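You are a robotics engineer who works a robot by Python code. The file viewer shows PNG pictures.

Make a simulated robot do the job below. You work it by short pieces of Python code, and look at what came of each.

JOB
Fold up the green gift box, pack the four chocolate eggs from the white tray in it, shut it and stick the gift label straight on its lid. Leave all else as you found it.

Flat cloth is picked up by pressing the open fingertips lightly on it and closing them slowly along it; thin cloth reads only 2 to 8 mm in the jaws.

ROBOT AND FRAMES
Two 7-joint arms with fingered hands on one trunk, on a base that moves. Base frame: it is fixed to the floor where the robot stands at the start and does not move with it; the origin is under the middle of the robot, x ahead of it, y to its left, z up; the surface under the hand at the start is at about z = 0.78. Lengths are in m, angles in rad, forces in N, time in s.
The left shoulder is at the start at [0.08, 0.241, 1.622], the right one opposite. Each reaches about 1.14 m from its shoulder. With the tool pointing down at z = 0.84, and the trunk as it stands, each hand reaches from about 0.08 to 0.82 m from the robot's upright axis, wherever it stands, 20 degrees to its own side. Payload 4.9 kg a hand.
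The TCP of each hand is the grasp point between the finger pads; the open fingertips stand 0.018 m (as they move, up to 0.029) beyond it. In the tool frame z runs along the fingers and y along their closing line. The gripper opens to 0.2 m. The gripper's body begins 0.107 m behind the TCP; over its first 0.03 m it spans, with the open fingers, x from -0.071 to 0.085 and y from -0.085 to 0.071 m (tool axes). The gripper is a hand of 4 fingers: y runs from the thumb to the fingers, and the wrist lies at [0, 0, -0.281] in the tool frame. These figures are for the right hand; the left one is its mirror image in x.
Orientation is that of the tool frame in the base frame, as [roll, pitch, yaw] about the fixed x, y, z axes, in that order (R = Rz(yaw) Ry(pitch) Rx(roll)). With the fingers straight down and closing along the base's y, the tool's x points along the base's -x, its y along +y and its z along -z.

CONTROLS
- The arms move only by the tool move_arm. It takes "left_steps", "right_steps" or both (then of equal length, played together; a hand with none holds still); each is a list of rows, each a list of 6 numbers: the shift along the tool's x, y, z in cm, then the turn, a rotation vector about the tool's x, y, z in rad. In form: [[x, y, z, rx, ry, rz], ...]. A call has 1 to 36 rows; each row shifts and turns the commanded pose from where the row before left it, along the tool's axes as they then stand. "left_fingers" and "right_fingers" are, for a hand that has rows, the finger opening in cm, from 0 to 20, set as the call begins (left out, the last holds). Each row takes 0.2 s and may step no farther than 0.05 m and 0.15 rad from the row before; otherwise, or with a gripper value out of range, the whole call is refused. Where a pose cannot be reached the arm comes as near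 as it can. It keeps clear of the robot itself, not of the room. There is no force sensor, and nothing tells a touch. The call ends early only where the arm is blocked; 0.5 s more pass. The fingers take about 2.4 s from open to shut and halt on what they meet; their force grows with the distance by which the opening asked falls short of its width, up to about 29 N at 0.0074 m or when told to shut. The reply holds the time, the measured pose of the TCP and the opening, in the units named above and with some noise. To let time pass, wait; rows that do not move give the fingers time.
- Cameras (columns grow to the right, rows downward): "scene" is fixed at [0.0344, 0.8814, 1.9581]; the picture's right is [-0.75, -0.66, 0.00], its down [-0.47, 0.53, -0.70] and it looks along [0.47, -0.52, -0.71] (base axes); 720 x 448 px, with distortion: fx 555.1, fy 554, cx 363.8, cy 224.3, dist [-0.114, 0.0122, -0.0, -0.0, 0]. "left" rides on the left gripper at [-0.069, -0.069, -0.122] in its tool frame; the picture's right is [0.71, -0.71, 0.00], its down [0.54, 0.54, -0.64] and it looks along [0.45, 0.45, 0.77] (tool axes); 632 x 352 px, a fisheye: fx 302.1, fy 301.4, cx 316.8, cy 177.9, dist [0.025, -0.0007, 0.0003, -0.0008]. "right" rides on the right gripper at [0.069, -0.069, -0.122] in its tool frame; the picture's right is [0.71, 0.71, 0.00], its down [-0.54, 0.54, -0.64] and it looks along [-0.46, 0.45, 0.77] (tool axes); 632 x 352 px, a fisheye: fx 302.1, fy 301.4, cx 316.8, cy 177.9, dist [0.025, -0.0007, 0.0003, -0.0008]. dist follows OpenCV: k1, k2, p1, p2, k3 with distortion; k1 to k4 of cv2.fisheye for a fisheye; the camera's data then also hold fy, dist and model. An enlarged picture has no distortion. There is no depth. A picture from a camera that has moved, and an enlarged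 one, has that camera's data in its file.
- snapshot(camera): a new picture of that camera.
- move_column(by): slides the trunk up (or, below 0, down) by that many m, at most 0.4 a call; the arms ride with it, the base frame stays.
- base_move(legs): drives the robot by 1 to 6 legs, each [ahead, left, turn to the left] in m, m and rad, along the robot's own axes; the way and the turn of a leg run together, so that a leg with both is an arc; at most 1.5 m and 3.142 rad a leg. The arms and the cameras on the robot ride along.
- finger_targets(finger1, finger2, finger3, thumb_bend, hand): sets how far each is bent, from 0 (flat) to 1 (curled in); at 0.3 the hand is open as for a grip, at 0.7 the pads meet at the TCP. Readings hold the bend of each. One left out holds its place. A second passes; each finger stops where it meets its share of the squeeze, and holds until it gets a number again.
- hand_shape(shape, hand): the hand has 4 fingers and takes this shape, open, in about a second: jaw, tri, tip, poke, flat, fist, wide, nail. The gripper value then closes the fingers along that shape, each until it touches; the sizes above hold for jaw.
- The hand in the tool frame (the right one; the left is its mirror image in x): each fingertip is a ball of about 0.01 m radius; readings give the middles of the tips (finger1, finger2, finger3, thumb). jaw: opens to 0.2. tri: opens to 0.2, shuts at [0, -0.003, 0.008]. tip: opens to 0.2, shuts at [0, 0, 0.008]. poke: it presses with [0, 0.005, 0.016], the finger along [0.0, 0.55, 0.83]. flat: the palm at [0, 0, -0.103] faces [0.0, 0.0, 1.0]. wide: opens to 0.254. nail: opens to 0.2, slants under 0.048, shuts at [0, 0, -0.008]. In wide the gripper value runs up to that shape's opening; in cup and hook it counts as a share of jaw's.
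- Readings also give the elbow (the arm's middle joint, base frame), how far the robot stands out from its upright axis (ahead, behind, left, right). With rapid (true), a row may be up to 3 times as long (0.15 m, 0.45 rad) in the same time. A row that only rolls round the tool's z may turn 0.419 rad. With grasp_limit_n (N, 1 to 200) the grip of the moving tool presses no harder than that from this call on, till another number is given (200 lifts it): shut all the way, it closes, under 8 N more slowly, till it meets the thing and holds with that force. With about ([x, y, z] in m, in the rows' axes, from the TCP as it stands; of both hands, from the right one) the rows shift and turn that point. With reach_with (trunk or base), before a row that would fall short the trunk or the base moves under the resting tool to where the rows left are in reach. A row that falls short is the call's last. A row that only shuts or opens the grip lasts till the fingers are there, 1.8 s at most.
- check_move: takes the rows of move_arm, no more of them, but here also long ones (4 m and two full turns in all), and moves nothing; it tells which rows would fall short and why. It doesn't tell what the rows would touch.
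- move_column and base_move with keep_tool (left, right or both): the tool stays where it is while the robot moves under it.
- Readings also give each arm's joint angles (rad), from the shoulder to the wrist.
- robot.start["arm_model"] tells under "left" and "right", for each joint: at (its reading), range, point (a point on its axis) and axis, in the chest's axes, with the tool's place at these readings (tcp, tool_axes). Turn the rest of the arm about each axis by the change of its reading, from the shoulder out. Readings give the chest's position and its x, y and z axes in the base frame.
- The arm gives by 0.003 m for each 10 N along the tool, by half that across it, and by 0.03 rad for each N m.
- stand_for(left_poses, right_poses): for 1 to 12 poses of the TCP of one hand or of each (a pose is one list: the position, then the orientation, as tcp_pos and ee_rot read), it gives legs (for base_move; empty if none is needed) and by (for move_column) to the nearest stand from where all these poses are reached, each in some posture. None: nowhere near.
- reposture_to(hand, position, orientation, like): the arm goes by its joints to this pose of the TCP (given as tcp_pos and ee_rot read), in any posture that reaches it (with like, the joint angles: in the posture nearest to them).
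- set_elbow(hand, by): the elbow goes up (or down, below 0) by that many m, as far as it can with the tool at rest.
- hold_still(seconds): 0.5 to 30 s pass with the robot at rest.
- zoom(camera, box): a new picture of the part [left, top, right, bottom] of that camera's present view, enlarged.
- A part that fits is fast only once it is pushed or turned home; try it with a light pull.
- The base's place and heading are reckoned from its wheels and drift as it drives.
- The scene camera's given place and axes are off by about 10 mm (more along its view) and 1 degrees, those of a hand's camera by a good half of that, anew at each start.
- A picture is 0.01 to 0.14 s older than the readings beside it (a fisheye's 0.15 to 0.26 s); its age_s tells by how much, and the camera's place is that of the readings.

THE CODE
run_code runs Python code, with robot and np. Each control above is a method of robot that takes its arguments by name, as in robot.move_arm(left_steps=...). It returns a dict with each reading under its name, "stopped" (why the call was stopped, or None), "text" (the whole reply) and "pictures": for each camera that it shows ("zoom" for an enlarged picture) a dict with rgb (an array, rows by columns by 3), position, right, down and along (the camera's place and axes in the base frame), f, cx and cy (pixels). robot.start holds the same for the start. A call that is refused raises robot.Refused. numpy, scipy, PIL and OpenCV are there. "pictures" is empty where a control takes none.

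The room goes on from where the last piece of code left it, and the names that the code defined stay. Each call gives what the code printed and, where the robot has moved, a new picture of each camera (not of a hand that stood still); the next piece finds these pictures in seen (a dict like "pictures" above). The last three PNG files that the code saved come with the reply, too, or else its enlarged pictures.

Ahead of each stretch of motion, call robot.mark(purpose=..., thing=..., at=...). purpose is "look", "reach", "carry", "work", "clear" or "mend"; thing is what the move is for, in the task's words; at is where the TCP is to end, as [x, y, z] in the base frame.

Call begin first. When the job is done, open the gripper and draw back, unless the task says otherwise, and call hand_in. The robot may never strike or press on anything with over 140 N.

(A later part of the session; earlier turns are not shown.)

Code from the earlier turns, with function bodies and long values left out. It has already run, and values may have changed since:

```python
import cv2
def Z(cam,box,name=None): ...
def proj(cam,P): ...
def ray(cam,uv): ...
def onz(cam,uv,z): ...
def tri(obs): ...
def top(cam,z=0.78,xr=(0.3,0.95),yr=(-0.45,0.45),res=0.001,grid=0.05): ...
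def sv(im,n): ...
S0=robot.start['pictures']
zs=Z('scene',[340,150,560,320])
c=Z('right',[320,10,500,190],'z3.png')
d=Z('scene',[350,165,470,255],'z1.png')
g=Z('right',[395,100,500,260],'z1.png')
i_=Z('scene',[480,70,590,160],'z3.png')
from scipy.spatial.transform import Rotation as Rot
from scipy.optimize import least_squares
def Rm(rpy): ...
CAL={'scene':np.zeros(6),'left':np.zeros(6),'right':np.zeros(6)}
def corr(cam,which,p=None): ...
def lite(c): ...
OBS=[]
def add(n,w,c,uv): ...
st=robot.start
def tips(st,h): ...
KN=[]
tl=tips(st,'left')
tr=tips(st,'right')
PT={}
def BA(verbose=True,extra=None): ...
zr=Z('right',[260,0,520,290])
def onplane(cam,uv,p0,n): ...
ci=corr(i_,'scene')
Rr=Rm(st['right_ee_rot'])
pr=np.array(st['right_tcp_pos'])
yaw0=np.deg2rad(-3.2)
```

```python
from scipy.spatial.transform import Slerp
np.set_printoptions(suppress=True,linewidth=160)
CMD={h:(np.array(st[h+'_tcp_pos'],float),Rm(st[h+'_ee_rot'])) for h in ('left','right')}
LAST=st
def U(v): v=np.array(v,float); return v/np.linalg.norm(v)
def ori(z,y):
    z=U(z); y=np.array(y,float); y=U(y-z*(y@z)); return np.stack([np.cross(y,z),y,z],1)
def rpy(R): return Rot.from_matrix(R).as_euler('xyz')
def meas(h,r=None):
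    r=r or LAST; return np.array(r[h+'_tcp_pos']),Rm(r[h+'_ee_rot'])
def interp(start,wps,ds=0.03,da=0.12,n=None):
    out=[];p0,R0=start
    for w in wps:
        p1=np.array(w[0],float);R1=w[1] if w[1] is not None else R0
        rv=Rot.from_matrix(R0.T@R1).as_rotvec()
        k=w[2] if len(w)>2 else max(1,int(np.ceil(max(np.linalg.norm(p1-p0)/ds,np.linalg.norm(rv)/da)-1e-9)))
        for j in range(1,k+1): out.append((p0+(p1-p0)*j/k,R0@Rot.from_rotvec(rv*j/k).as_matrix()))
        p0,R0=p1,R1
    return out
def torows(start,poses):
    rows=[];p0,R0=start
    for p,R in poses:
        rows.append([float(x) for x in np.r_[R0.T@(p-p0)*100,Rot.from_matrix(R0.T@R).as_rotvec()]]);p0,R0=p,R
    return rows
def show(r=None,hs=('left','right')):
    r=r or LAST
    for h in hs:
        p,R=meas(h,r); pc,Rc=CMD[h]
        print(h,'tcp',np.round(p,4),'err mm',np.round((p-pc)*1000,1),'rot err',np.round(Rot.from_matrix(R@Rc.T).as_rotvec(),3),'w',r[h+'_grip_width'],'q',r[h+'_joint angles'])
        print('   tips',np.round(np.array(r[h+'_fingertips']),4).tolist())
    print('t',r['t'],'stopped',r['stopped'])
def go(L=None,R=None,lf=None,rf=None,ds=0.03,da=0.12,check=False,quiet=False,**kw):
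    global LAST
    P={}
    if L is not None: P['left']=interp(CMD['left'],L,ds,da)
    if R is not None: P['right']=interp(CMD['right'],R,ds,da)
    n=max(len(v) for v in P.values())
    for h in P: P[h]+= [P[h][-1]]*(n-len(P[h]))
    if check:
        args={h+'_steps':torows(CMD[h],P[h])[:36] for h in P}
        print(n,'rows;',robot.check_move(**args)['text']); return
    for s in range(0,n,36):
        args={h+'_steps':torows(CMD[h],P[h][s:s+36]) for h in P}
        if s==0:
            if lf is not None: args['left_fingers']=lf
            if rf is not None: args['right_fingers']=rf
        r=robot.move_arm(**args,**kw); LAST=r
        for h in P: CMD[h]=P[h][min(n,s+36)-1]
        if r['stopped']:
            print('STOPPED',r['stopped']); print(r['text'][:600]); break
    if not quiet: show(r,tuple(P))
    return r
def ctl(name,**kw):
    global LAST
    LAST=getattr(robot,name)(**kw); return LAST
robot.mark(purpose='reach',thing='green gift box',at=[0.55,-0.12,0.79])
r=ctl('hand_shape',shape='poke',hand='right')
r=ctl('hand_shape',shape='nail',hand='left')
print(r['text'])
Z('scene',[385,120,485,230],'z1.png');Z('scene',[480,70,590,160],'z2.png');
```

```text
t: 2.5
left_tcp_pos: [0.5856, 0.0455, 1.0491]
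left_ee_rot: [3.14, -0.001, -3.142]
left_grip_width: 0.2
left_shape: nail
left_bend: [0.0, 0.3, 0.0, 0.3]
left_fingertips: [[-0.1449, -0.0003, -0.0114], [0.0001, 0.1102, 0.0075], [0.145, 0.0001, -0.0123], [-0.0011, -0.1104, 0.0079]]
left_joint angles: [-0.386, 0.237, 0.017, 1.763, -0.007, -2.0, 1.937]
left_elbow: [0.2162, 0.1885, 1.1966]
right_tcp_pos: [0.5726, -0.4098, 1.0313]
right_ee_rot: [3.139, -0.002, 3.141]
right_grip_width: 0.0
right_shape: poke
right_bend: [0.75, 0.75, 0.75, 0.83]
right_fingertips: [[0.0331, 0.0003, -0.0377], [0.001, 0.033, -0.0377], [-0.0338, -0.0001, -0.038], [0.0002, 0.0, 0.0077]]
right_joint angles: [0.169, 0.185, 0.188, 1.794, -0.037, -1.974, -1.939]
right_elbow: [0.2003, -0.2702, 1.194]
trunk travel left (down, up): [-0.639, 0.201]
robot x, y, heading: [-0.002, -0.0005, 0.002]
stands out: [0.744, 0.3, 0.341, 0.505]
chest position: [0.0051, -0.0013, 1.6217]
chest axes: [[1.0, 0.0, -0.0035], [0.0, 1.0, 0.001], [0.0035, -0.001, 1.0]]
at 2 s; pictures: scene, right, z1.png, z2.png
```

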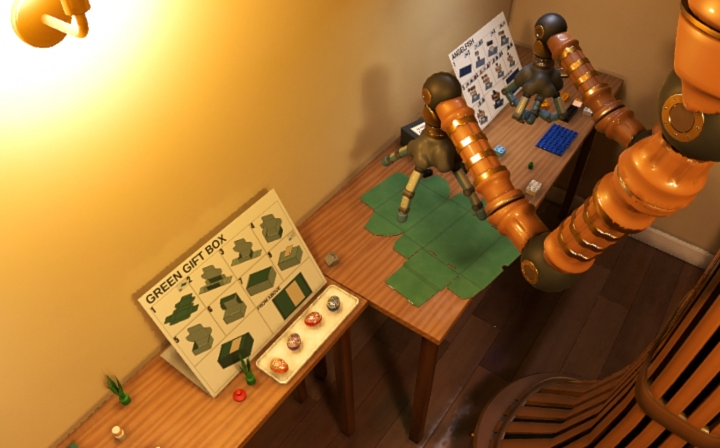

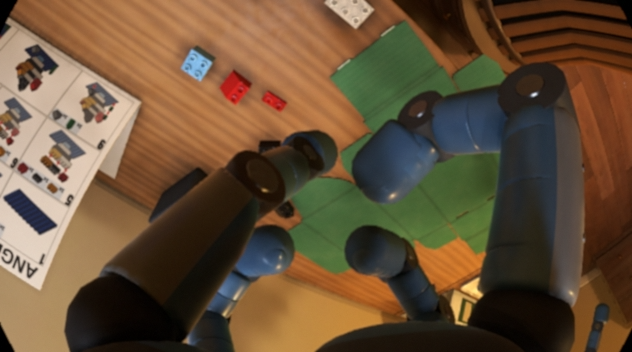

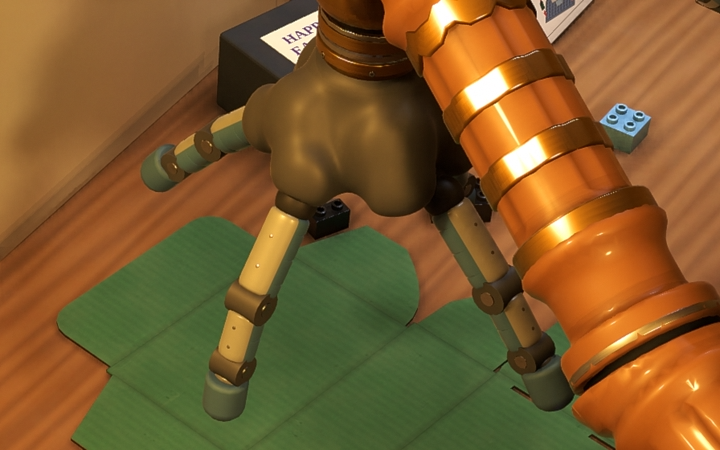

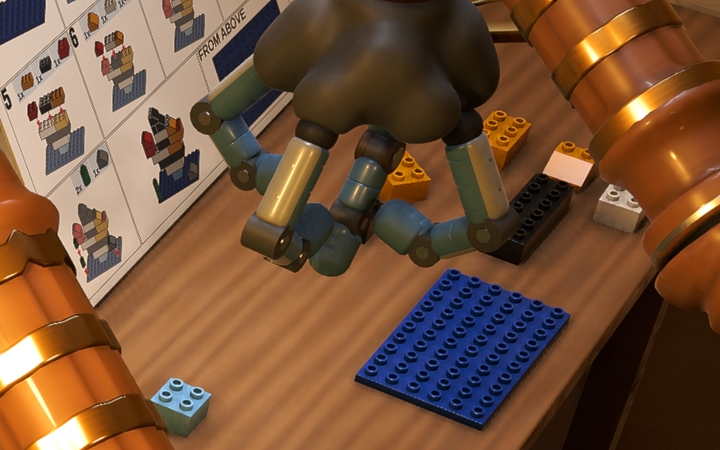

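```python
AM=robot.start['arm_model']
def fk(h,q,chest=None):
    m=AM[h]; R=np.eye(3); t=np.zeros(3); pts=[]
    for j in range(7):
        p=np.array(m['point'][j]); ax=U(m['axis'][j]); pts.append(R@p+t)
        Rj=Rot.from_rotvec(ax*(q[j]-m['at'][j])).as_matrix()
        t=t+R@(p-Rj@p); R=R@Rj
    cp=np.array(LAST['chest position']) if chest is None else chest; CA=np.array(LAST['chest axes']).T
    return cp+CA@(R@np.array(m['tcp'])+t), CA@R@np.array(m['tool_axes']).T, [cp+CA@p for p in pts]
def ik(h,p,R,q0=None,dz=0,dxy=(0,0)):
    q0=np.array(LAST[h+'_joint angles'] if q0 is None else q0); rg=np.array(AM[h]['range'])
    ch=np.array(LAST['chest position'])+[dxy[0],dxy[1],dz]
    def f(q):
        a,b,_=fk(h,q,ch); return np.r_[(a-p)*10,Rot.from_matrix(b@R.T).as_rotvec()*2,(q-q0)*0.01]
    s=least_squares(f,np.clip(q0,rg[:,0]+.03,rg[:,1]-.03),bounds=(rg[:,0]+.02,rg[:,1]-.02))
    a,b,pts=fk(h,s.x,ch)
    return s.x,np.linalg.norm(a-p),np.linalg.norm(Rot.from_matrix(b@R.T).as_rotvec()),pts[3]
def ikpath(h,poses,dz=0,q=None,every=1):
    for k,w in enumerate(poses):
        q,e1,e2,el=ik(h,np.array(w[0]),w[1],q,dz)
        if k%every==0 or k==len(poses)-1 or e1>0.002: print(h,np.round(w[0],3),'q',np.round(q,2),'err %.3f %.3f'%(e1,e2),'elbow',np.round(el,2))
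    return q
def oriC(h,z,c):
    z=U(z); c=np.array(c,float); c=U(c-z*(c@z)); e=np.cross(z,c)
    y=(e-c) if h=='right' else (-e-c)
    return ori(z,y)
def tilt(t,az):
    t,az=np.deg2rad([t,az]); return np.array([np.sin(t)*np.cos(az),np.sin(t)*np.sin(az),-np.cos(t)])
for h in ('left','right'):
    R_=oriC(h,tilt(30,20),[0,-1,0]); print(h,R_@U([1 if h=='right' else -1,-1,0]))
RH=oriC('right',tilt(42,32),[0.53,-0.85,0])
for dz in (-0.2,-0.28):
    print(dz)
    ikpath('right',[((0.535,-0.15,0.805),RH),((0.48,-0.15,0.805),RH)],dz)
    ikpath('left',[((0.83,-0.06,0.785),ori(tilt(-6,0),[1,0,0])),((0.76,-0.06,0.98),ori(tilt(0,0),[1,0,0])),((0.565,-0.06,1.05),ori(tilt(20,0),[1,0,0])),((0.44,-0.06,1.02),ori(tilt(35,0),[1,0,0]))],dz)
zw=Z('scene',[290,150,400,250],'z1.png'); zw2=Z('right',[180,200,420,330],'z2.png')
```

```text
left [ 0.08154974 -0.98526928 -0.15031329]
right [ 0.08154974 -0.98526928 -0.15031329]
-0.2
right [ 0.535 -0.15   0.805] q [-0.12 -0.36  0.1   2.09  0.43 -1.1  -2.95] err 0.000 0.000 elbow [-0.04 -0.26  0.99]
right [ 0.48  -0.15   0.805] q [-0.11 -0.49  0.09  2.17  0.43 -1.05 -2.96] err 0.000 0.000 elbow [-0.09 -0.26  1.01]
left [ 0.83  -0.06   0.785] q [-0.36  1.06 -0.09  0.19  0.12 -1.24  0.37] err 0.017 0.108 elbow [0.46 0.09 1.24]
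left [ 0.76 -0.06  0.98] q [-0.36  0.8  -0.11  1.18  0.09 -1.97  0.47] err 0.000 0.000 elbow [0.4  0.12 1.14]
left [ 0.565 -0.06   1.05 ] q [-1.41  0.55  0.93  2.09 -0.65 -1.99  0.08] err 0.000 0.000 elbow [ 0.15 -0.    1.05]
left [ 0.44 -0.06  1.02] q [-1.68  0.03  0.7   2.37 -0.56 -1.96  0.65] err 0.000 0.000 elbow [0.1  0.2  0.98]
-0.28
right [ 0.535 -0.15   0.805] q [-0.09 -0.33  0.09  2.26  0.4  -1.3  -2.88] err 0.000 0.000 elbow [-0.02 -0.25  0.91]
right [ 0.48  -0.15   0.805] q [-0.09 -0.47  0.08  2.35  0.41 -1.25 -2.89] err 0.000 0.000 elbow [-0.08 -0.26  0.92]
left [ 0.83  -0.06   0.785] q [-0.36  1.15 -0.05  0.19  0.09 -1.4   0.37] err 0.006 0.040 elbow [0.48 0.09 1.2 ]
left [ 0.76 -0.06  0.98] q [-0.03  0.99 -0.74  1.24  0.67 -1.99  0.8 ] err 0.000 0.000 elbow [0.47 0.2  1.12]
left [ 0.565 -0.06   1.05 ] q [ 0.31  1.15 -1.35  2.12  0.92 -1.99  1.56] err 0.000 0.000 elbow [0.48 0.33 1.17]
left [ 0.44 -0.06  1.02] q [ 0.18  1.37 -1.75  2.44  0.8  -1.99  2.16] err 0.000 0.000 elbow [0.52 0.28 1.24]
at 2 s; pictures: z1.png, z2.png
```

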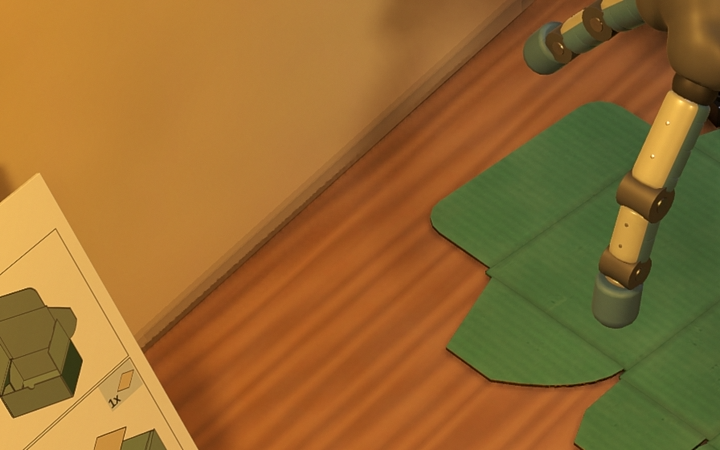

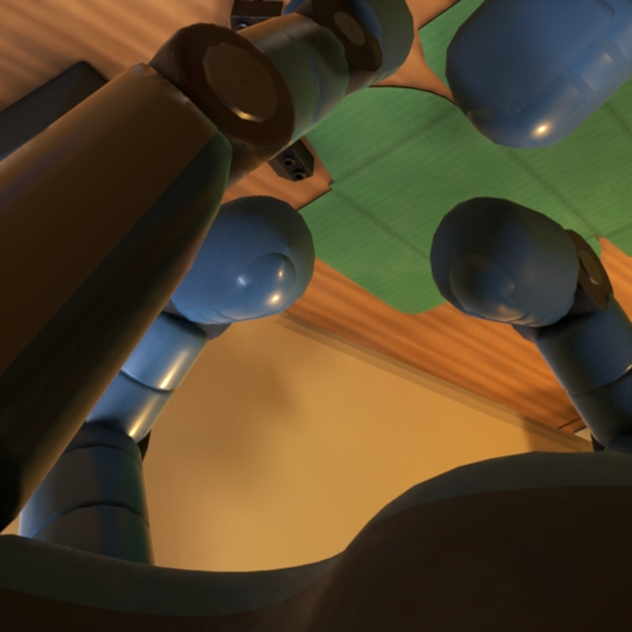

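```python
cw=corr(zw,'scene'); print('table far edge',[np.round(onz(cw,uv,0.78),3) for uv in [(150,345),(300,208),(500,35)]])
RH=ori(tilt(42,30),[-0.5,0.866,0])
RL=ori(tilt(0,0),[np.cos(yaw0),np.sin(yaw0),0])
robot.mark(purpose='reach',thing='green gift box',at=[0.535,-0.145,0.84])
ctl('hand_shape',shape='jaw',hand='right')
go(L=[((0.75,-0.05,1.10),RL,12)],R=[((0.485,-0.145,1.05),RH,12)],lf=4.0,rf=0)
r=ctl('base_move',legs=[[0.05,0,0]]); print(r['stopped'],r['robot x, y, heading'])
r=ctl('move_column',by=-0.2); print(r['text'])
```

```text
table far edge [array([0.945, 0.178, 0.78 ]), array([0.964, 0.02 , 0.78 ]), array([ 0.984, -0.213,  0.78 ])]
left tcp [ 0.7476 -0.0487  1.1011] err mm [-2.4  1.3  1.1] rot err [-0.002 -0.     0.002] w 0.0389 q [-0.264, 0.705, -0.265, 1.176, 0.18, -1.855, 0.464]
   tips [[-0.1437, -0.0003, -0.0122], [0.0001, 0.0293, -0.0082], [0.1423, -0.0007, -0.0099], [-0.0005, -0.0304, -0.0089]]
right tcp [ 0.4851 -0.1458  1.0485] err mm [ 0.1 -0.8 -1.5] rot err [-0.005  0.004 -0.002] w 0.1048 q [-0.019, -0.489, 0.002, 2.286, 0.356, -1.155, -2.11]
   tips [[0.0609, -0.0003, 0.0076], [-0.0003, 0.0595, 0.0075], [-0.0579, 0.0001, 0.0083], [-0.0001, -0.0653, 0.0082]]
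t 7.3 stopped None
None [0.049, -0.0028, -0.001]
t: 12.1
left_tcp_pos: [0.7965, -0.0497, 0.9027]
left_ee_rot: [-3.141, 0.002, 1.518]
left_grip_width: 0.0388
left_shape: nail
left_bend: [0.0, 0.67, 0.0, 0.57]
left_fingertips: [[-0.1457, -0.0001, -0.0137], [0.0001, 0.0293, -0.0082], [0.1423, -0.0007, -0.0099], [-0.0005, -0.0304, -0.0089]]
left_joint angles: [-0.264, 0.705, -0.265, 1.171, 0.18, -1.852, 0.463]
left_elbow: [0.434, 0.1458, 1.1075]
right_tcp_pos: [0.5334, -0.1455, 0.8494]
right_ee_rot: [-3.137, 0.73, -2.617]
right_grip_width: 0.0
right_shape: jaw
right_bend: [0.7, 0.69, 0.7, 0.7]
right_fingertips: [[0.0085, 0.0, 0.0089], [0.0, 0.01, 0.0096], [-0.0084, -0.0003, 0.0092], [-0.0003, -0.0101, 0.0085]]
right_joint angles: [-0.023, -0.489, 0.002, 2.283, 0.356, -1.15, -2.11]
right_elbow: [-0.0439, -0.2459, 1.0121]
trunk travel left (down, up): [-0.439, 0.401]
robot x, y, heading: [0.0485, -0.0028, -0.001]
stands out: [0.842, 0.3, 0.336, 0.322]
chest position: [0.0541, -0.0011, 1.4241]
chest axes: [[1.0, -0.0002, -0.0029], [0.0002, 1.0, 0.0008], [0.0029, -0.0008, 1.0]]
at 12 s; pictures: scene, right, left
```

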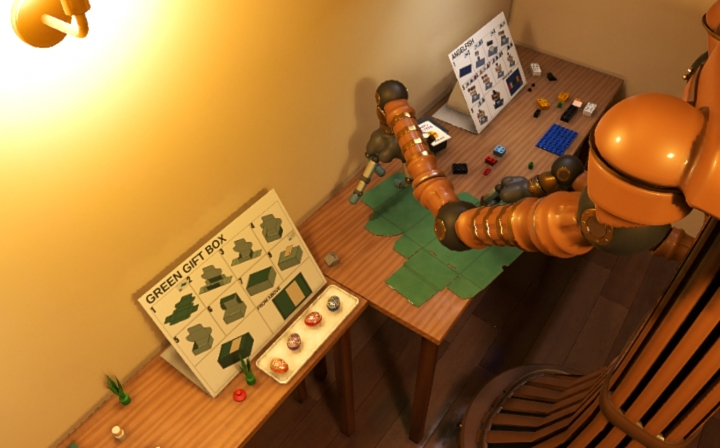

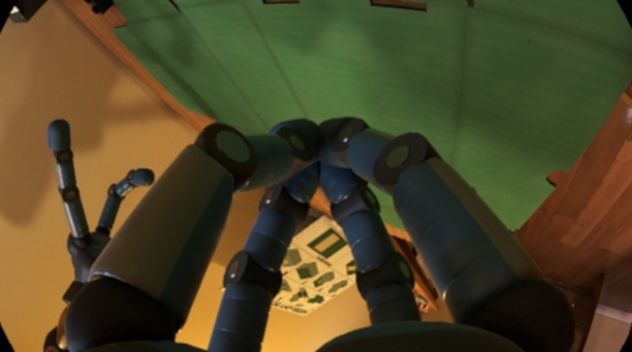

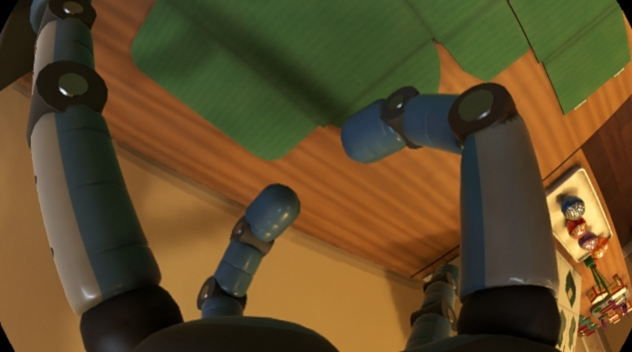

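```python
def sync(hs=('left','right')):
    for h in hs: CMD[h]=meas(h)
sync()
za=Z('left',[200,70,440,260],'z1.png'); zb=Z('right',[30,105,170,260],'z2.png'); zc=Z('scene',[335,120,455,215],'z3.png')
```

```text
at 12 s; pictures: z1.png, z2.png, z3.png
```

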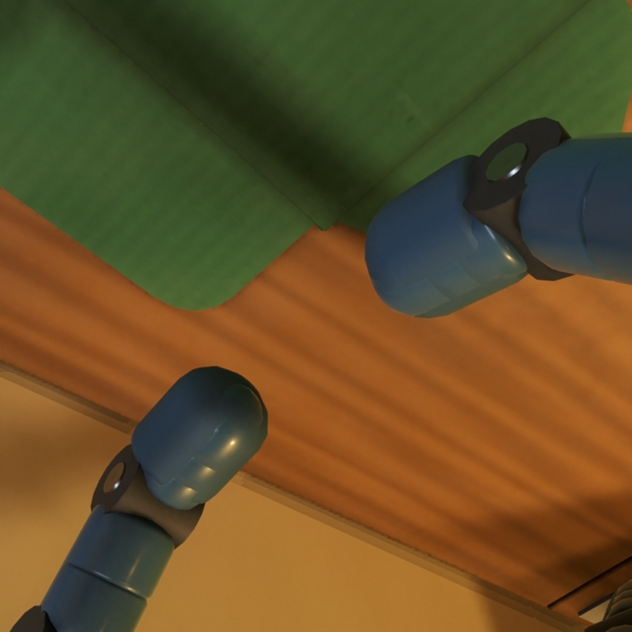

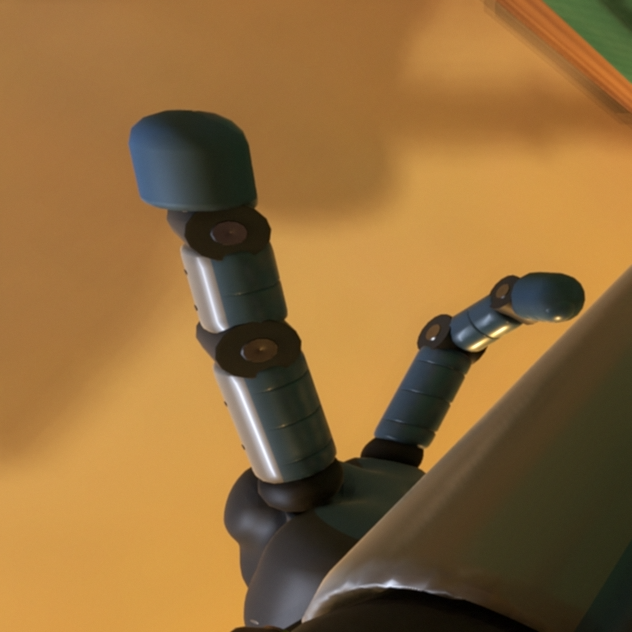

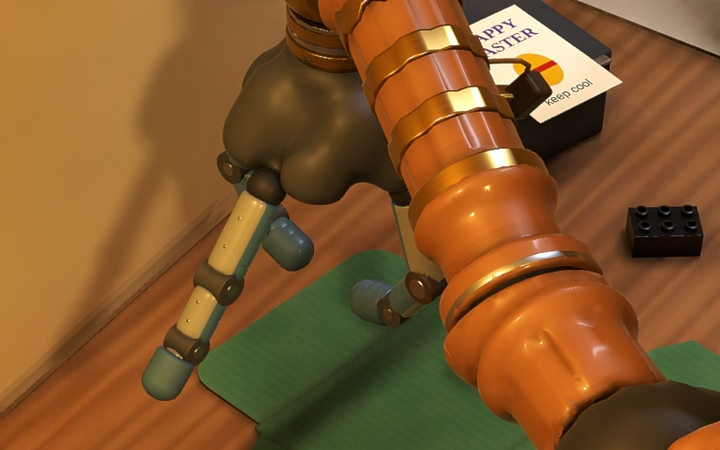

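```python
def intool(h,cam,uv,axis,off):
    p,R=meas(h); return np.round((onplane(corr(cam,h),uv,p+R[:,axis]*off,R[:,axis])-p)@R,4)
zl2=Z('left',[330,60,570,330],'z1.png')
for uv in [(506,160),(116,476),(430,240),(205,430)]: print(intool('left',za,uv,0,-0.011),intool('left',za,uv,0,0))
for uv in [(478,104),(400,102),(207,292)]: print(intool('left',seen['left'],uv,0,-0.012))
p,R=meas('left'); print(proj(corr(za,'left'),tips(LAST,'left')))
print('right shut')
for uv in [(227,152),(297,145)]: print(intool('right',seen['right'],uv,0,0.012))
for uv in [(400,155),(333,147)]: print(intool('right',seen['right'],uv,1,-0.012))
Z('right',[200,90,460,260],'z2.png');
```

```text
[-0.011  -0.0577 -0.0173] [-0.     -0.0551  0.0033]
[-0.011   0.049  -0.0183] [-0.      0.0718  0.0021]
[-0.011  -0.0413 -0.0224] [ 0.     -0.0356 -0.0029]
[-0.011   0.016  -0.0264] [ 0.      0.0326 -0.0076]
[-0.012  -0.0805 -0.0516]
[-0.012  -0.0591 -0.0214]
[-0.012   0.0693 -0.0527]
[[-589.7371598  -286.53097346]
 [ 214.20806766  424.96721994]
 [ 644.04056713  614.58641415]
 [ 411.25828976  271.44158807]]
right shut
[ 0.012  -0.0473 -0.0483]
[ 0.012  -0.0206 -0.0166]
[ 0.049  -0.012  -0.0519]
[ 0.0241 -0.012  -0.0219]
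at 12 s; pictures: z1.png, z2.png
```

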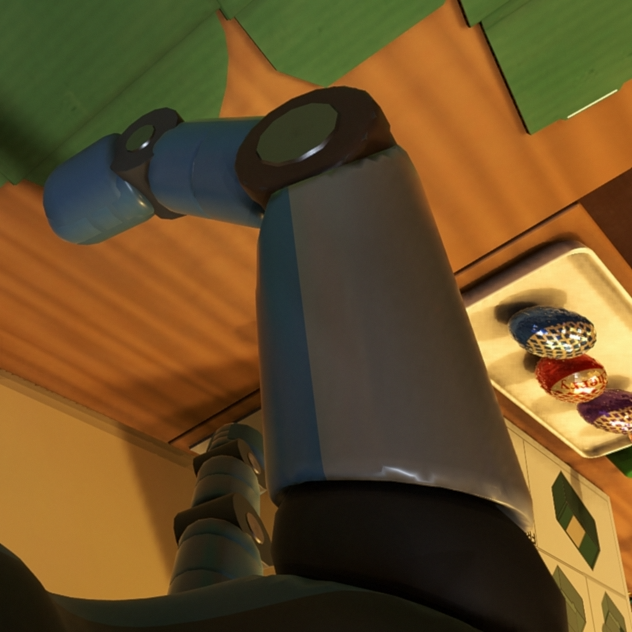

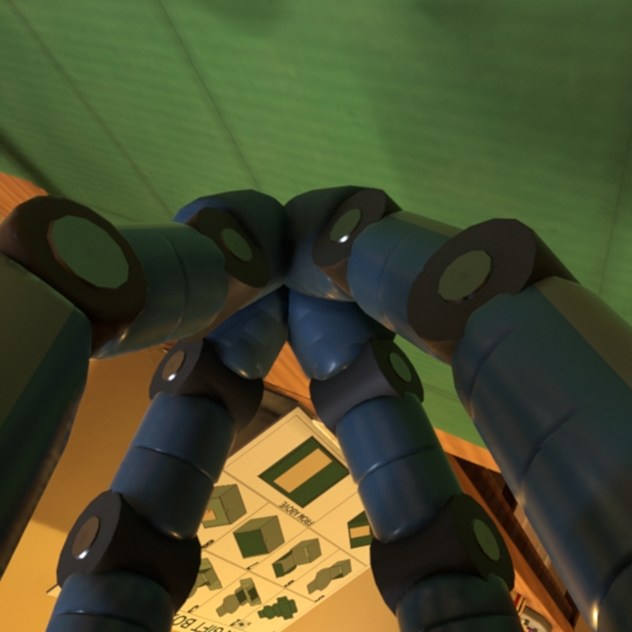

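```python
def ov(cam,which,P,name=None,lines=(),col=(255,0,255)):
    im=np.ascontiguousarray(cam['rgb'].copy()); c=corr(cam,which)
    for p in P:
        if (np.array(p)-c['position'])@c['along']<0.01: continue
        u=proj(c,p)
        if np.all(np.abs(u)<5000): cv2.circle(im,(int(round(u[0]*16)),int(round(u[1]*16))),40,col,1,cv2.LINE_AA,4)
    for A,B in lines:
        Q=np.linspace(A,B,12); ok=(Q-c['position'])@c['along']>0.01; u=proj(c,Q[ok])
        if len(u)>1 and np.all(np.abs(u)<20000): cv2.polylines(im,[np.round(u*16).astype(np.int32)],False,col,1,cv2.LINE_AA,4)
    if name: sv(im,name)
    return im
z1=Z('left',[400,0,632,130]); ov(z1,'left',list(PT.values()),'z1.png')
z2=Z('right',[100,0,520,120]); ov(z2,'right',list(PT.values()),'z2.png')
z3=Z('left',[110,0,400,180]); ov(z3,'left',list(PT.values()),'z3.png');
```

```text
at 12 s; pictures: z1.png, z2.png, z3.png
```

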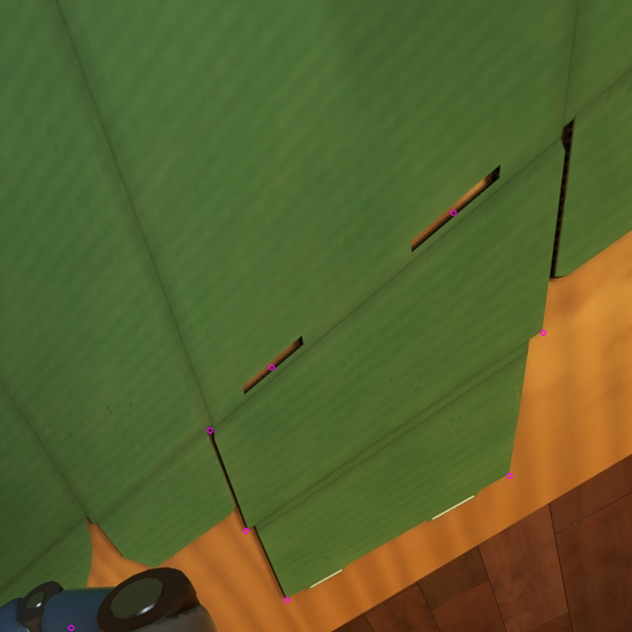

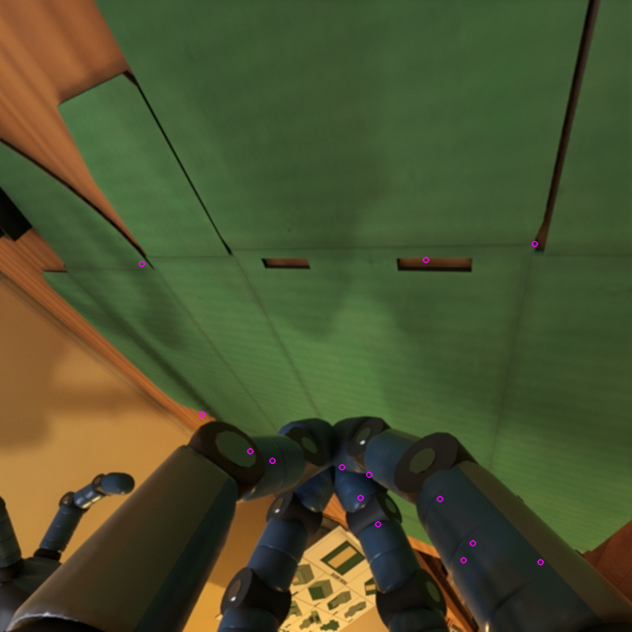

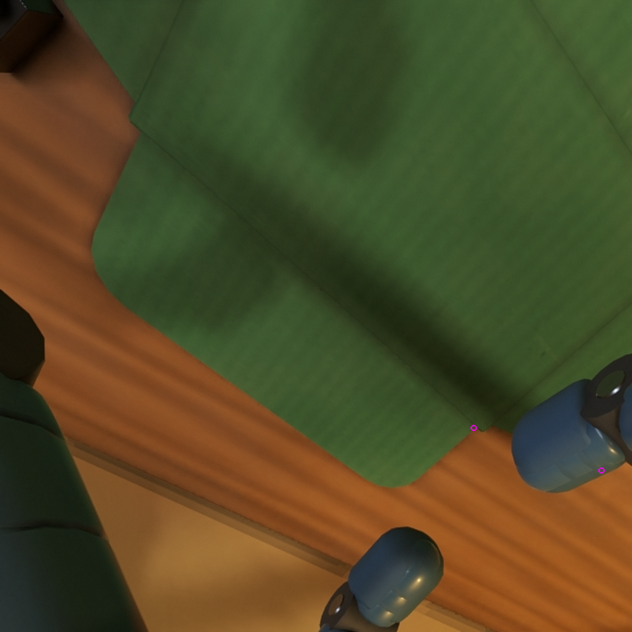

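```python
for n,uv in dict(sLf=(456,208),sLb=(273.5,365),LSf=(541,333),LIf=(510,475),LIb=(287,599),LSb=(248,531),cLb=(211,428)).items(): add(n,'left',z1,uv)
add('tL','left',z3,(475,428))
add('sRf','right',z2,(434.5,264.5)); add('wR0','right',z2,(152,266))
add('sRb','right',z2,(286,263.5)); add('sRb','right',c,(267,506)); add('sRb','right',g,(160,201))
BA()
robot.mark(purpose='reach',thing='green gift box',at=[0.535,-0.145,0.804])
go(R=[((0.535,-0.145,0.812),RH,2),((0.535,-0.145,0.804),RH,2)]);
```

```text
scene [-0.0008 -0.0032  0.0041 -0.0107 -0.0144 -0.001 ]
left [ 0.0006  0.0009 -0.0038  0.0004 -0.0036  0.0021]
right [-0.0029  0.0009  0.0002  0.0043 -0.0005 -0.0001]
LIb [0.6226 0.1691 0.7818] [[0.2, -0.1], [-0.6, 0.7], [-1.3, -0.4], [0.5, -0.1]]
LIf [0.5024 0.1748 0.7828] [[-0.6, -0.1], [-0.5, 0.1], [0.0, -0.4]]
LSb [0.6256 0.0871 0.7808] [[-0.4, -0.4], [-1.4, -0.2], [2.3, 0.2], [-0.8, -1.4]]
LSf [0.4911 0.0938 0.7821] [[-0.9, 0.3], [-0.9, -0.7], [0.1, -0.4]]
cLb [0.6209 0.0068 0.7819] [[1.1, 0.1], [0.2, -0.0], [-0.3, -0.1], [0.1, 0.7]]
cRf [ 0.472  -0.1988  0.7797] [[-0.1, -0.0], [0.2, 0.0], [-0.0, -0.1]]
eLf [0.431  0.0771 0.7824] [[0.1, -0.0], [-0.4, -0.3], [0.3, 0.3]]
sLb [0.5876 0.0034 0.7822] [[0.9, 0.6], [0.7, 0.1], [-0.3, 0.8], [-0.1, 0.3]]
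sLf [0.5178 0.007  0.7821] [[1.0, -0.0], [1.0, -0.2], [0.9, -0.1], [0.2, 0.9]]
sRb [ 0.5757 -0.2002  0.7806] [[-0.0, 0.0], [-0.3, -0.1], [0.3, 0.1]]
sRf [ 0.5057 -0.1962  0.7803] [[-0.6, 0.1], [-0.1, 0.4], [0.3, 0.5], [0.1, -0.2]]
tL [ 0.8277 -0.0192  0.7813] [[-0.6, -0.5], [1.1, -0.4], [-0.7, -0.2]]
wL1 [0.7988 0.0558 0.7809] [[-0.3, -0.4], [0.3, -0.4]]
wL2 [0.7559 0.0588 0.7823] [[0.7, 0.9], [-0.6, 0.8]]
wR0 [ 0.6873 -0.2037  0.7798] [[-0.2, 0.7], [0.2, -0.1], [-0.6, 0.1]]
wR1 [ 0.7812 -0.276   0.7783] [[0.4, 0.6], [-0.4, 0.6]]
wR2 [ 0.7379 -0.2732  0.7766] [[-1.1, -1.6], [1.1, -1.6]]
known [ 0.2 -0.1  0.1 -0.3 -1.1 -0.4 -1.1 -0.4  0.4 -0.7  1.2  0.7 -0.3  0.3]
right tcp [ 0.5369 -0.1445  0.8057] err mm [1.9 0.5 1.7] rot err [-0.005  0.002 -0.002] w 0.0 q [-0.035, -0.489, 0.009, 2.178, 0.374, -1.049, -2.145]
   tips [[0.0085, 0.0, 0.0089], [0.0, 0.01, 0.0096], [-0.0084, -0.0003, 0.0092], [-0.0003, -0.0101, 0.0085]]
t 13.9 stopped None
at 14 s; pictures: scene, right
```

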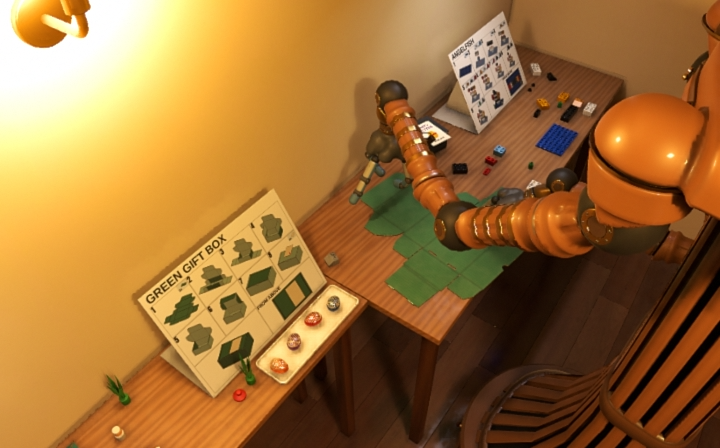

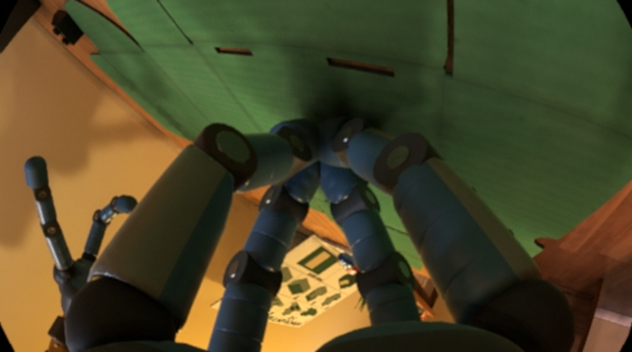

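```python
robot.mark(purpose='work',thing='green gift box',at=[0.535,-0.145,0.800])
go(R=[((0.535,-0.145,0.800),RH,2)]);
Z('right',[220,40,460,200],'z1.png');
```

```text
right tcp [ 0.5352 -0.1448  0.8042] err mm [0.2 0.2 4.2] rot err [-0.004  0.    -0.003] w 0.0 q [-0.037, -0.489, 0.009, 2.171, 0.375, -1.042, -2.147]
   tips [[0.0082, -0.0005, 0.0092], [0.0, 0.01, 0.0096], [-0.0084, -0.0003, 0.0089], [-0.0003, -0.0101, 0.0085]]
t 14.7 stopped None
at 15 s; pictures: scene, z1.png
```

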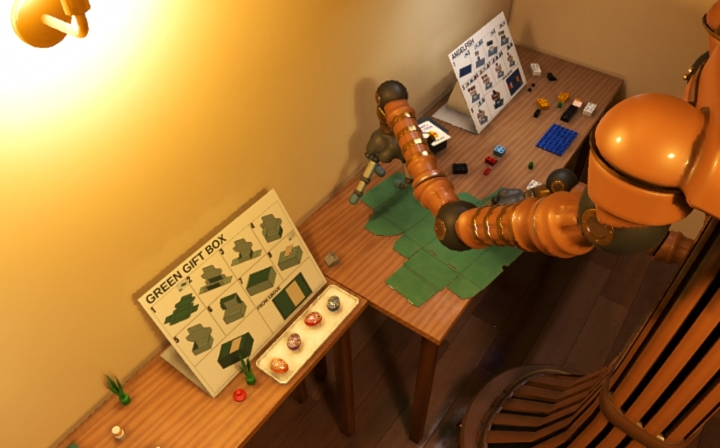

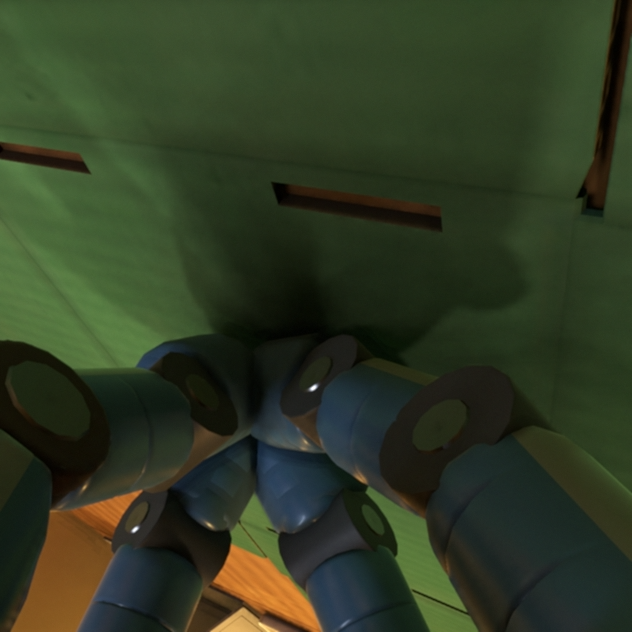

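```python
robot.mark(purpose='work',thing='green gift box',at=[0.485,-0.145,0.802])
go(R=[((0.53,-0.145,0.8015),RH,1),((0.485,-0.145,0.8015),RH,5)]);
sl=robot.snapshot(camera='left')['pictures']['left']
zs=Z('scene',[340,150,560,320])
sv(top(corr(zs,'scene'),0.7815,xr=(0.32,0.92),yr=(-0.42,0.28),res=0.0008),'t1.png')
sv(top(corr(sl,'left'),0.7815,xr=(0.32,0.92),yr=(-0.42,0.28),res=0.0008),'t2.png')
```

```text
right tcp [ 0.486  -0.1446  0.8045] err mm [1.  0.4 3. ] rot err [-0.004 -0.002 -0.004] w 0.0 q [-0.035, -0.613, 0.005, 2.243, 0.382, -0.99, -2.166]
   tips [[0.0082, -0.0005, 0.0092], [0.0, 0.01, 0.0096], [-0.0084, -0.0003, 0.0089], [-0.0003, -0.0101, 0.0085]]
t 16.3 stopped None
at 16 s; pictures: scene, right, t1.png, t2.png
```

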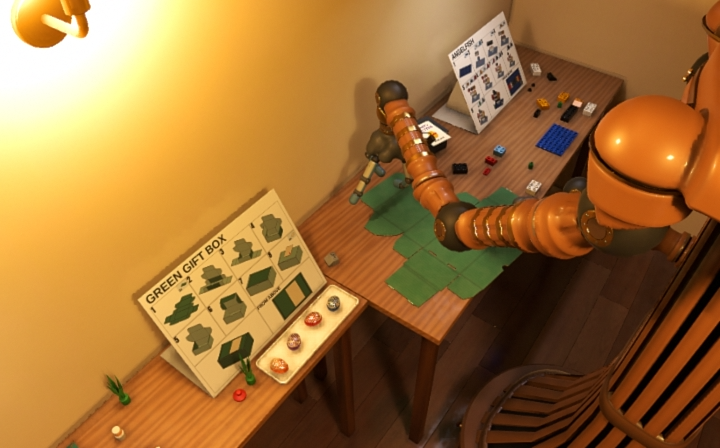

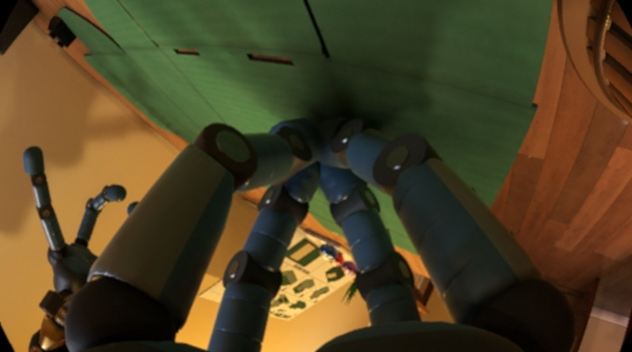

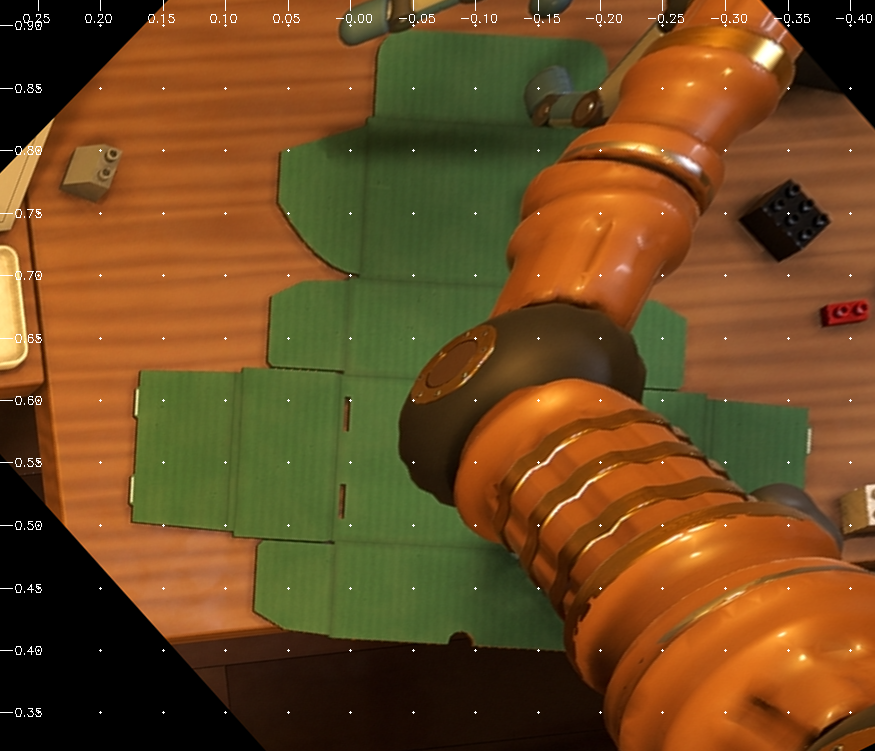

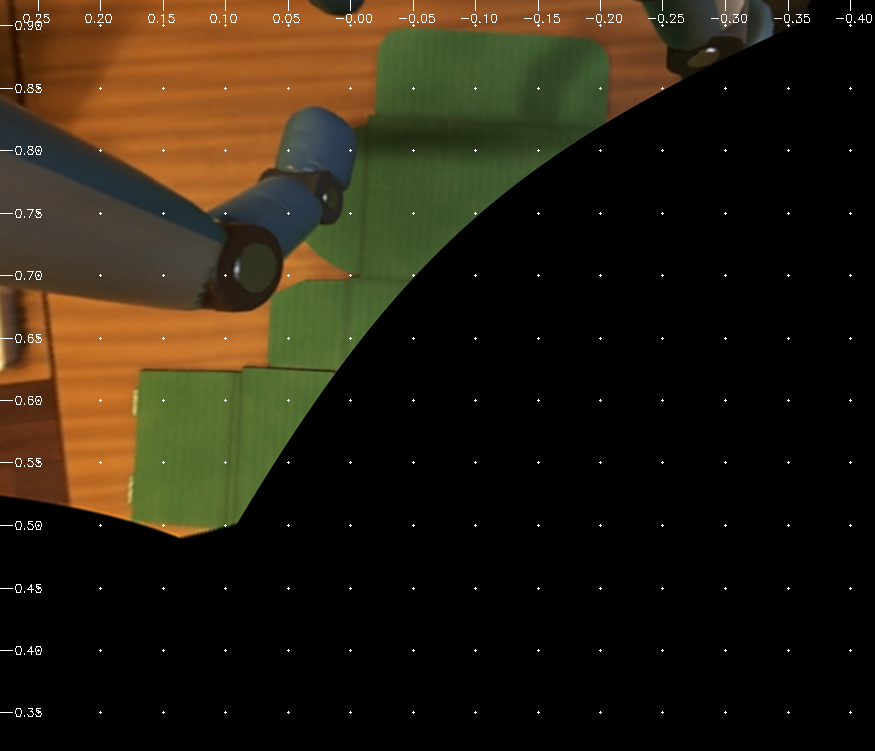

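```python
def yawv(a): a=np.deg2rad(a); return np.array([np.cos(a),np.sin(a),0])
RN=ori(tilt(-7,33),yawv(33))
print(ik('left',np.array([0.878,-0.10,0.785]),RN,dz=-0.04,dxy=(0.06,0)))
print(ik('right',np.array([0.52,-0.145,0.80]),RH,dz=-0.04,dxy=(0.06,0)))
robot.mark(purpose='reach',thing='green gift box',at=[0.52,-0.145,0.802])
go(R=[((0.47,-0.145,0.86),RH,3)],quiet=True)
r=ctl('base_move',legs=[[0.06,0,0]]); print(r['stopped'],r['robot x, y, heading'])
r=ctl('move_column',by=-0.04); sync(); show()
```

```text
(array([-0.38561688,  0.92108011, -0.12422973,  0.55637081,  0.20397208, -1.53873792,  1.02074985]), np.float64(1.0693637231131952e-05), np.float64(6.471439386023023e-05), array([0.53870055, 0.092514  , 1.1439688 ]))
(array([-0.03477849, -0.66981323,  0.00966514,  2.34819209,  0.38403344, -1.04211167, -2.1506441 ]), np.float64(4.2464112180250544e-07), np.float64(2.134128781605124e-06), array([-0.05735434, -0.25016097,  1.00504983]))
None [0.1097, 0.0011, -0.001]
left tcp [ 0.8574 -0.048   0.8619] err mm [0. 0. 0.] rot err [0. 0. 0.] w 0.0388 q [-0.262, 0.707, -0.267, 1.171, 0.182, -1.852, 0.463]
   tips [[-0.1457, -0.0001, -0.0137], [0.0001, 0.0293, -0.0082], [0.1423, -0.0007, -0.0099], [-0.0005, -0.0304, -0.0089]]
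right tcp [ 0.5319 -0.1424  0.8216] err mm [0. 0. 0.] rot err [0. 0. 0.] w 0.0 q [-0.035, -0.648, 0.003, 2.393, 0.358, -1.101, -2.117]
   tips [[0.0082, -0.0005, 0.0092], [0.0, 0.01, 0.0096], [-0.0075, 0.0, 0.0089], [-0.0003, -0.0101, 0.0085]]
t 20.1 stopped None
at 20 s; pictures: scene, right, left
```

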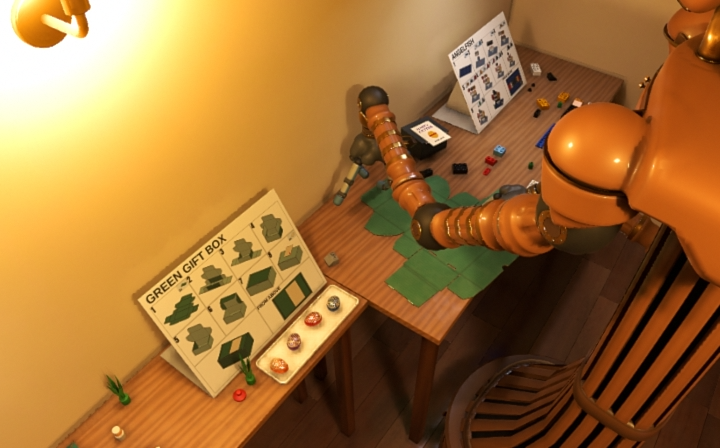

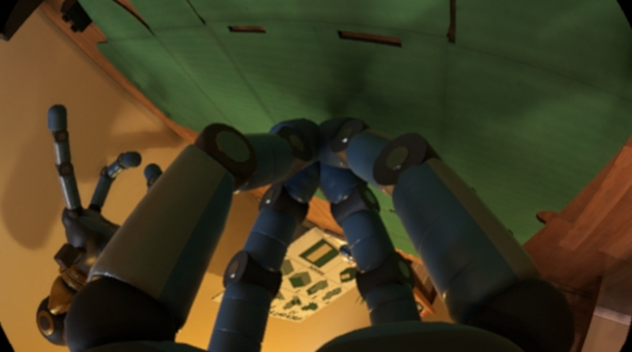

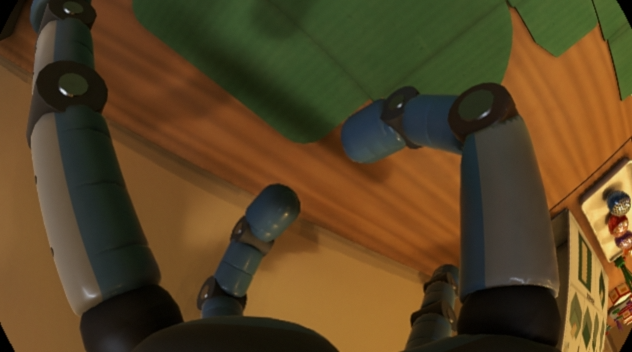

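```python
zl=Z('left',[100,0,420,260],'z1.png')
sv(top(corr(zl,'left'),0.7815,xr=(0.78,1.02),yr=(-0.26,0.08),res=0.0004,grid=0.02),'t1.png')
```

```text
at 20 s; pictures: z1.png, t1.png
```

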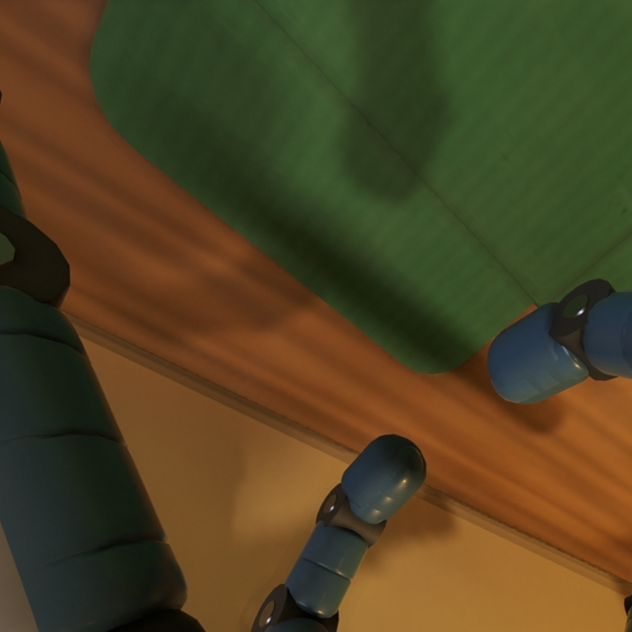

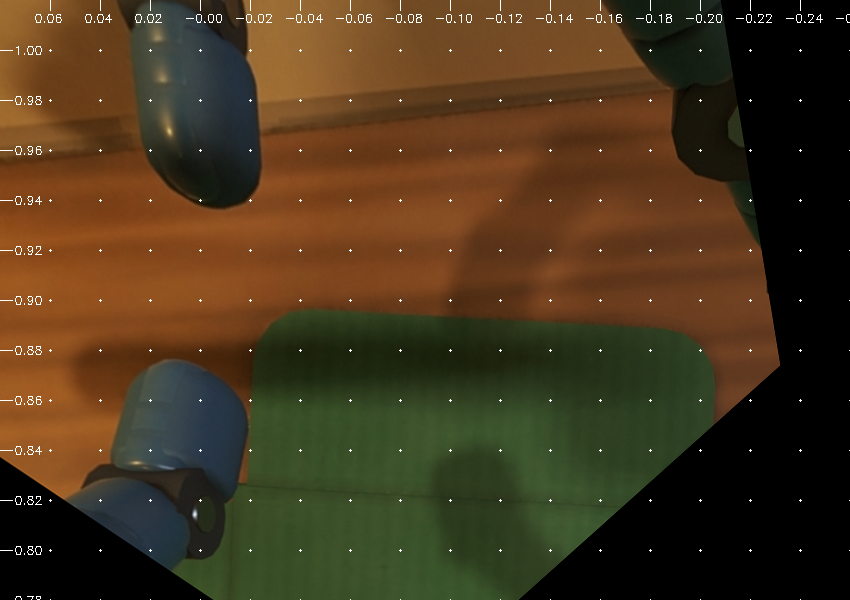

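```python
F2=np.array([0,0.0293,-0.0082])
def tcp_for(tip,R,off): return np.array(tip)-R@off
robot.mark(purpose='reach',thing='green gift box',at=list(tcp_for((0.9075,-0.12,0.79),RN,F2)))
go(L=[(tcp_for((0.9075,-0.12,0.82),RN,F2),RN,6),(tcp_for((0.9075,-0.12,0.794),RN,F2),RN,3)],R=[((0.52,-0.145,0.812),RH,3),((0.52,-0.145,0.8015),RH,3)])
print(tips(LAST,'left'))
Z('left',[190,120,400,280],'z1.png');
```

```text
left tcp [ 0.8844 -0.1356  0.7894] err mm [ 2.1  0.8 -0. ] rot err [0.003 0.003 0.004] w 0.0388 q [-0.459, 1.122, -0.038, 0.166, 0.143, -1.351, 1.014]
   tips [[-0.1457, -0.0001, -0.0137], [0.0001, 0.0293, -0.0082], [0.1423, -0.0007, -0.0099], [-0.0005, -0.0304, -0.0089]]
right tcp [ 0.5198 -0.1456  0.8046] err mm [-0.2 -0.6  3.1] rot err [ 0.003 -0.002  0.001] w 0.0 q [-0.045, -0.684, 0.016, 2.368, 0.384, -1.037, -2.143]
   tips [[0.0082, -0.0005, 0.0092], [0.0, 0.01, 0.0096], [-0.0092, -0.0001, 0.0093], [-0.0003, -0.0101, 0.0085]]
t 22.3 stopped None
[[ 0.96561926 -0.25663691  0.8024265 ]
 [ 0.90951499 -0.11904036  0.79395585]
 [ 0.80684577 -0.01633856  0.79988042]
 [ 0.8603776  -0.15200357  0.80194859]]
at 22 s; pictures: scene, right, left, z1.png
```

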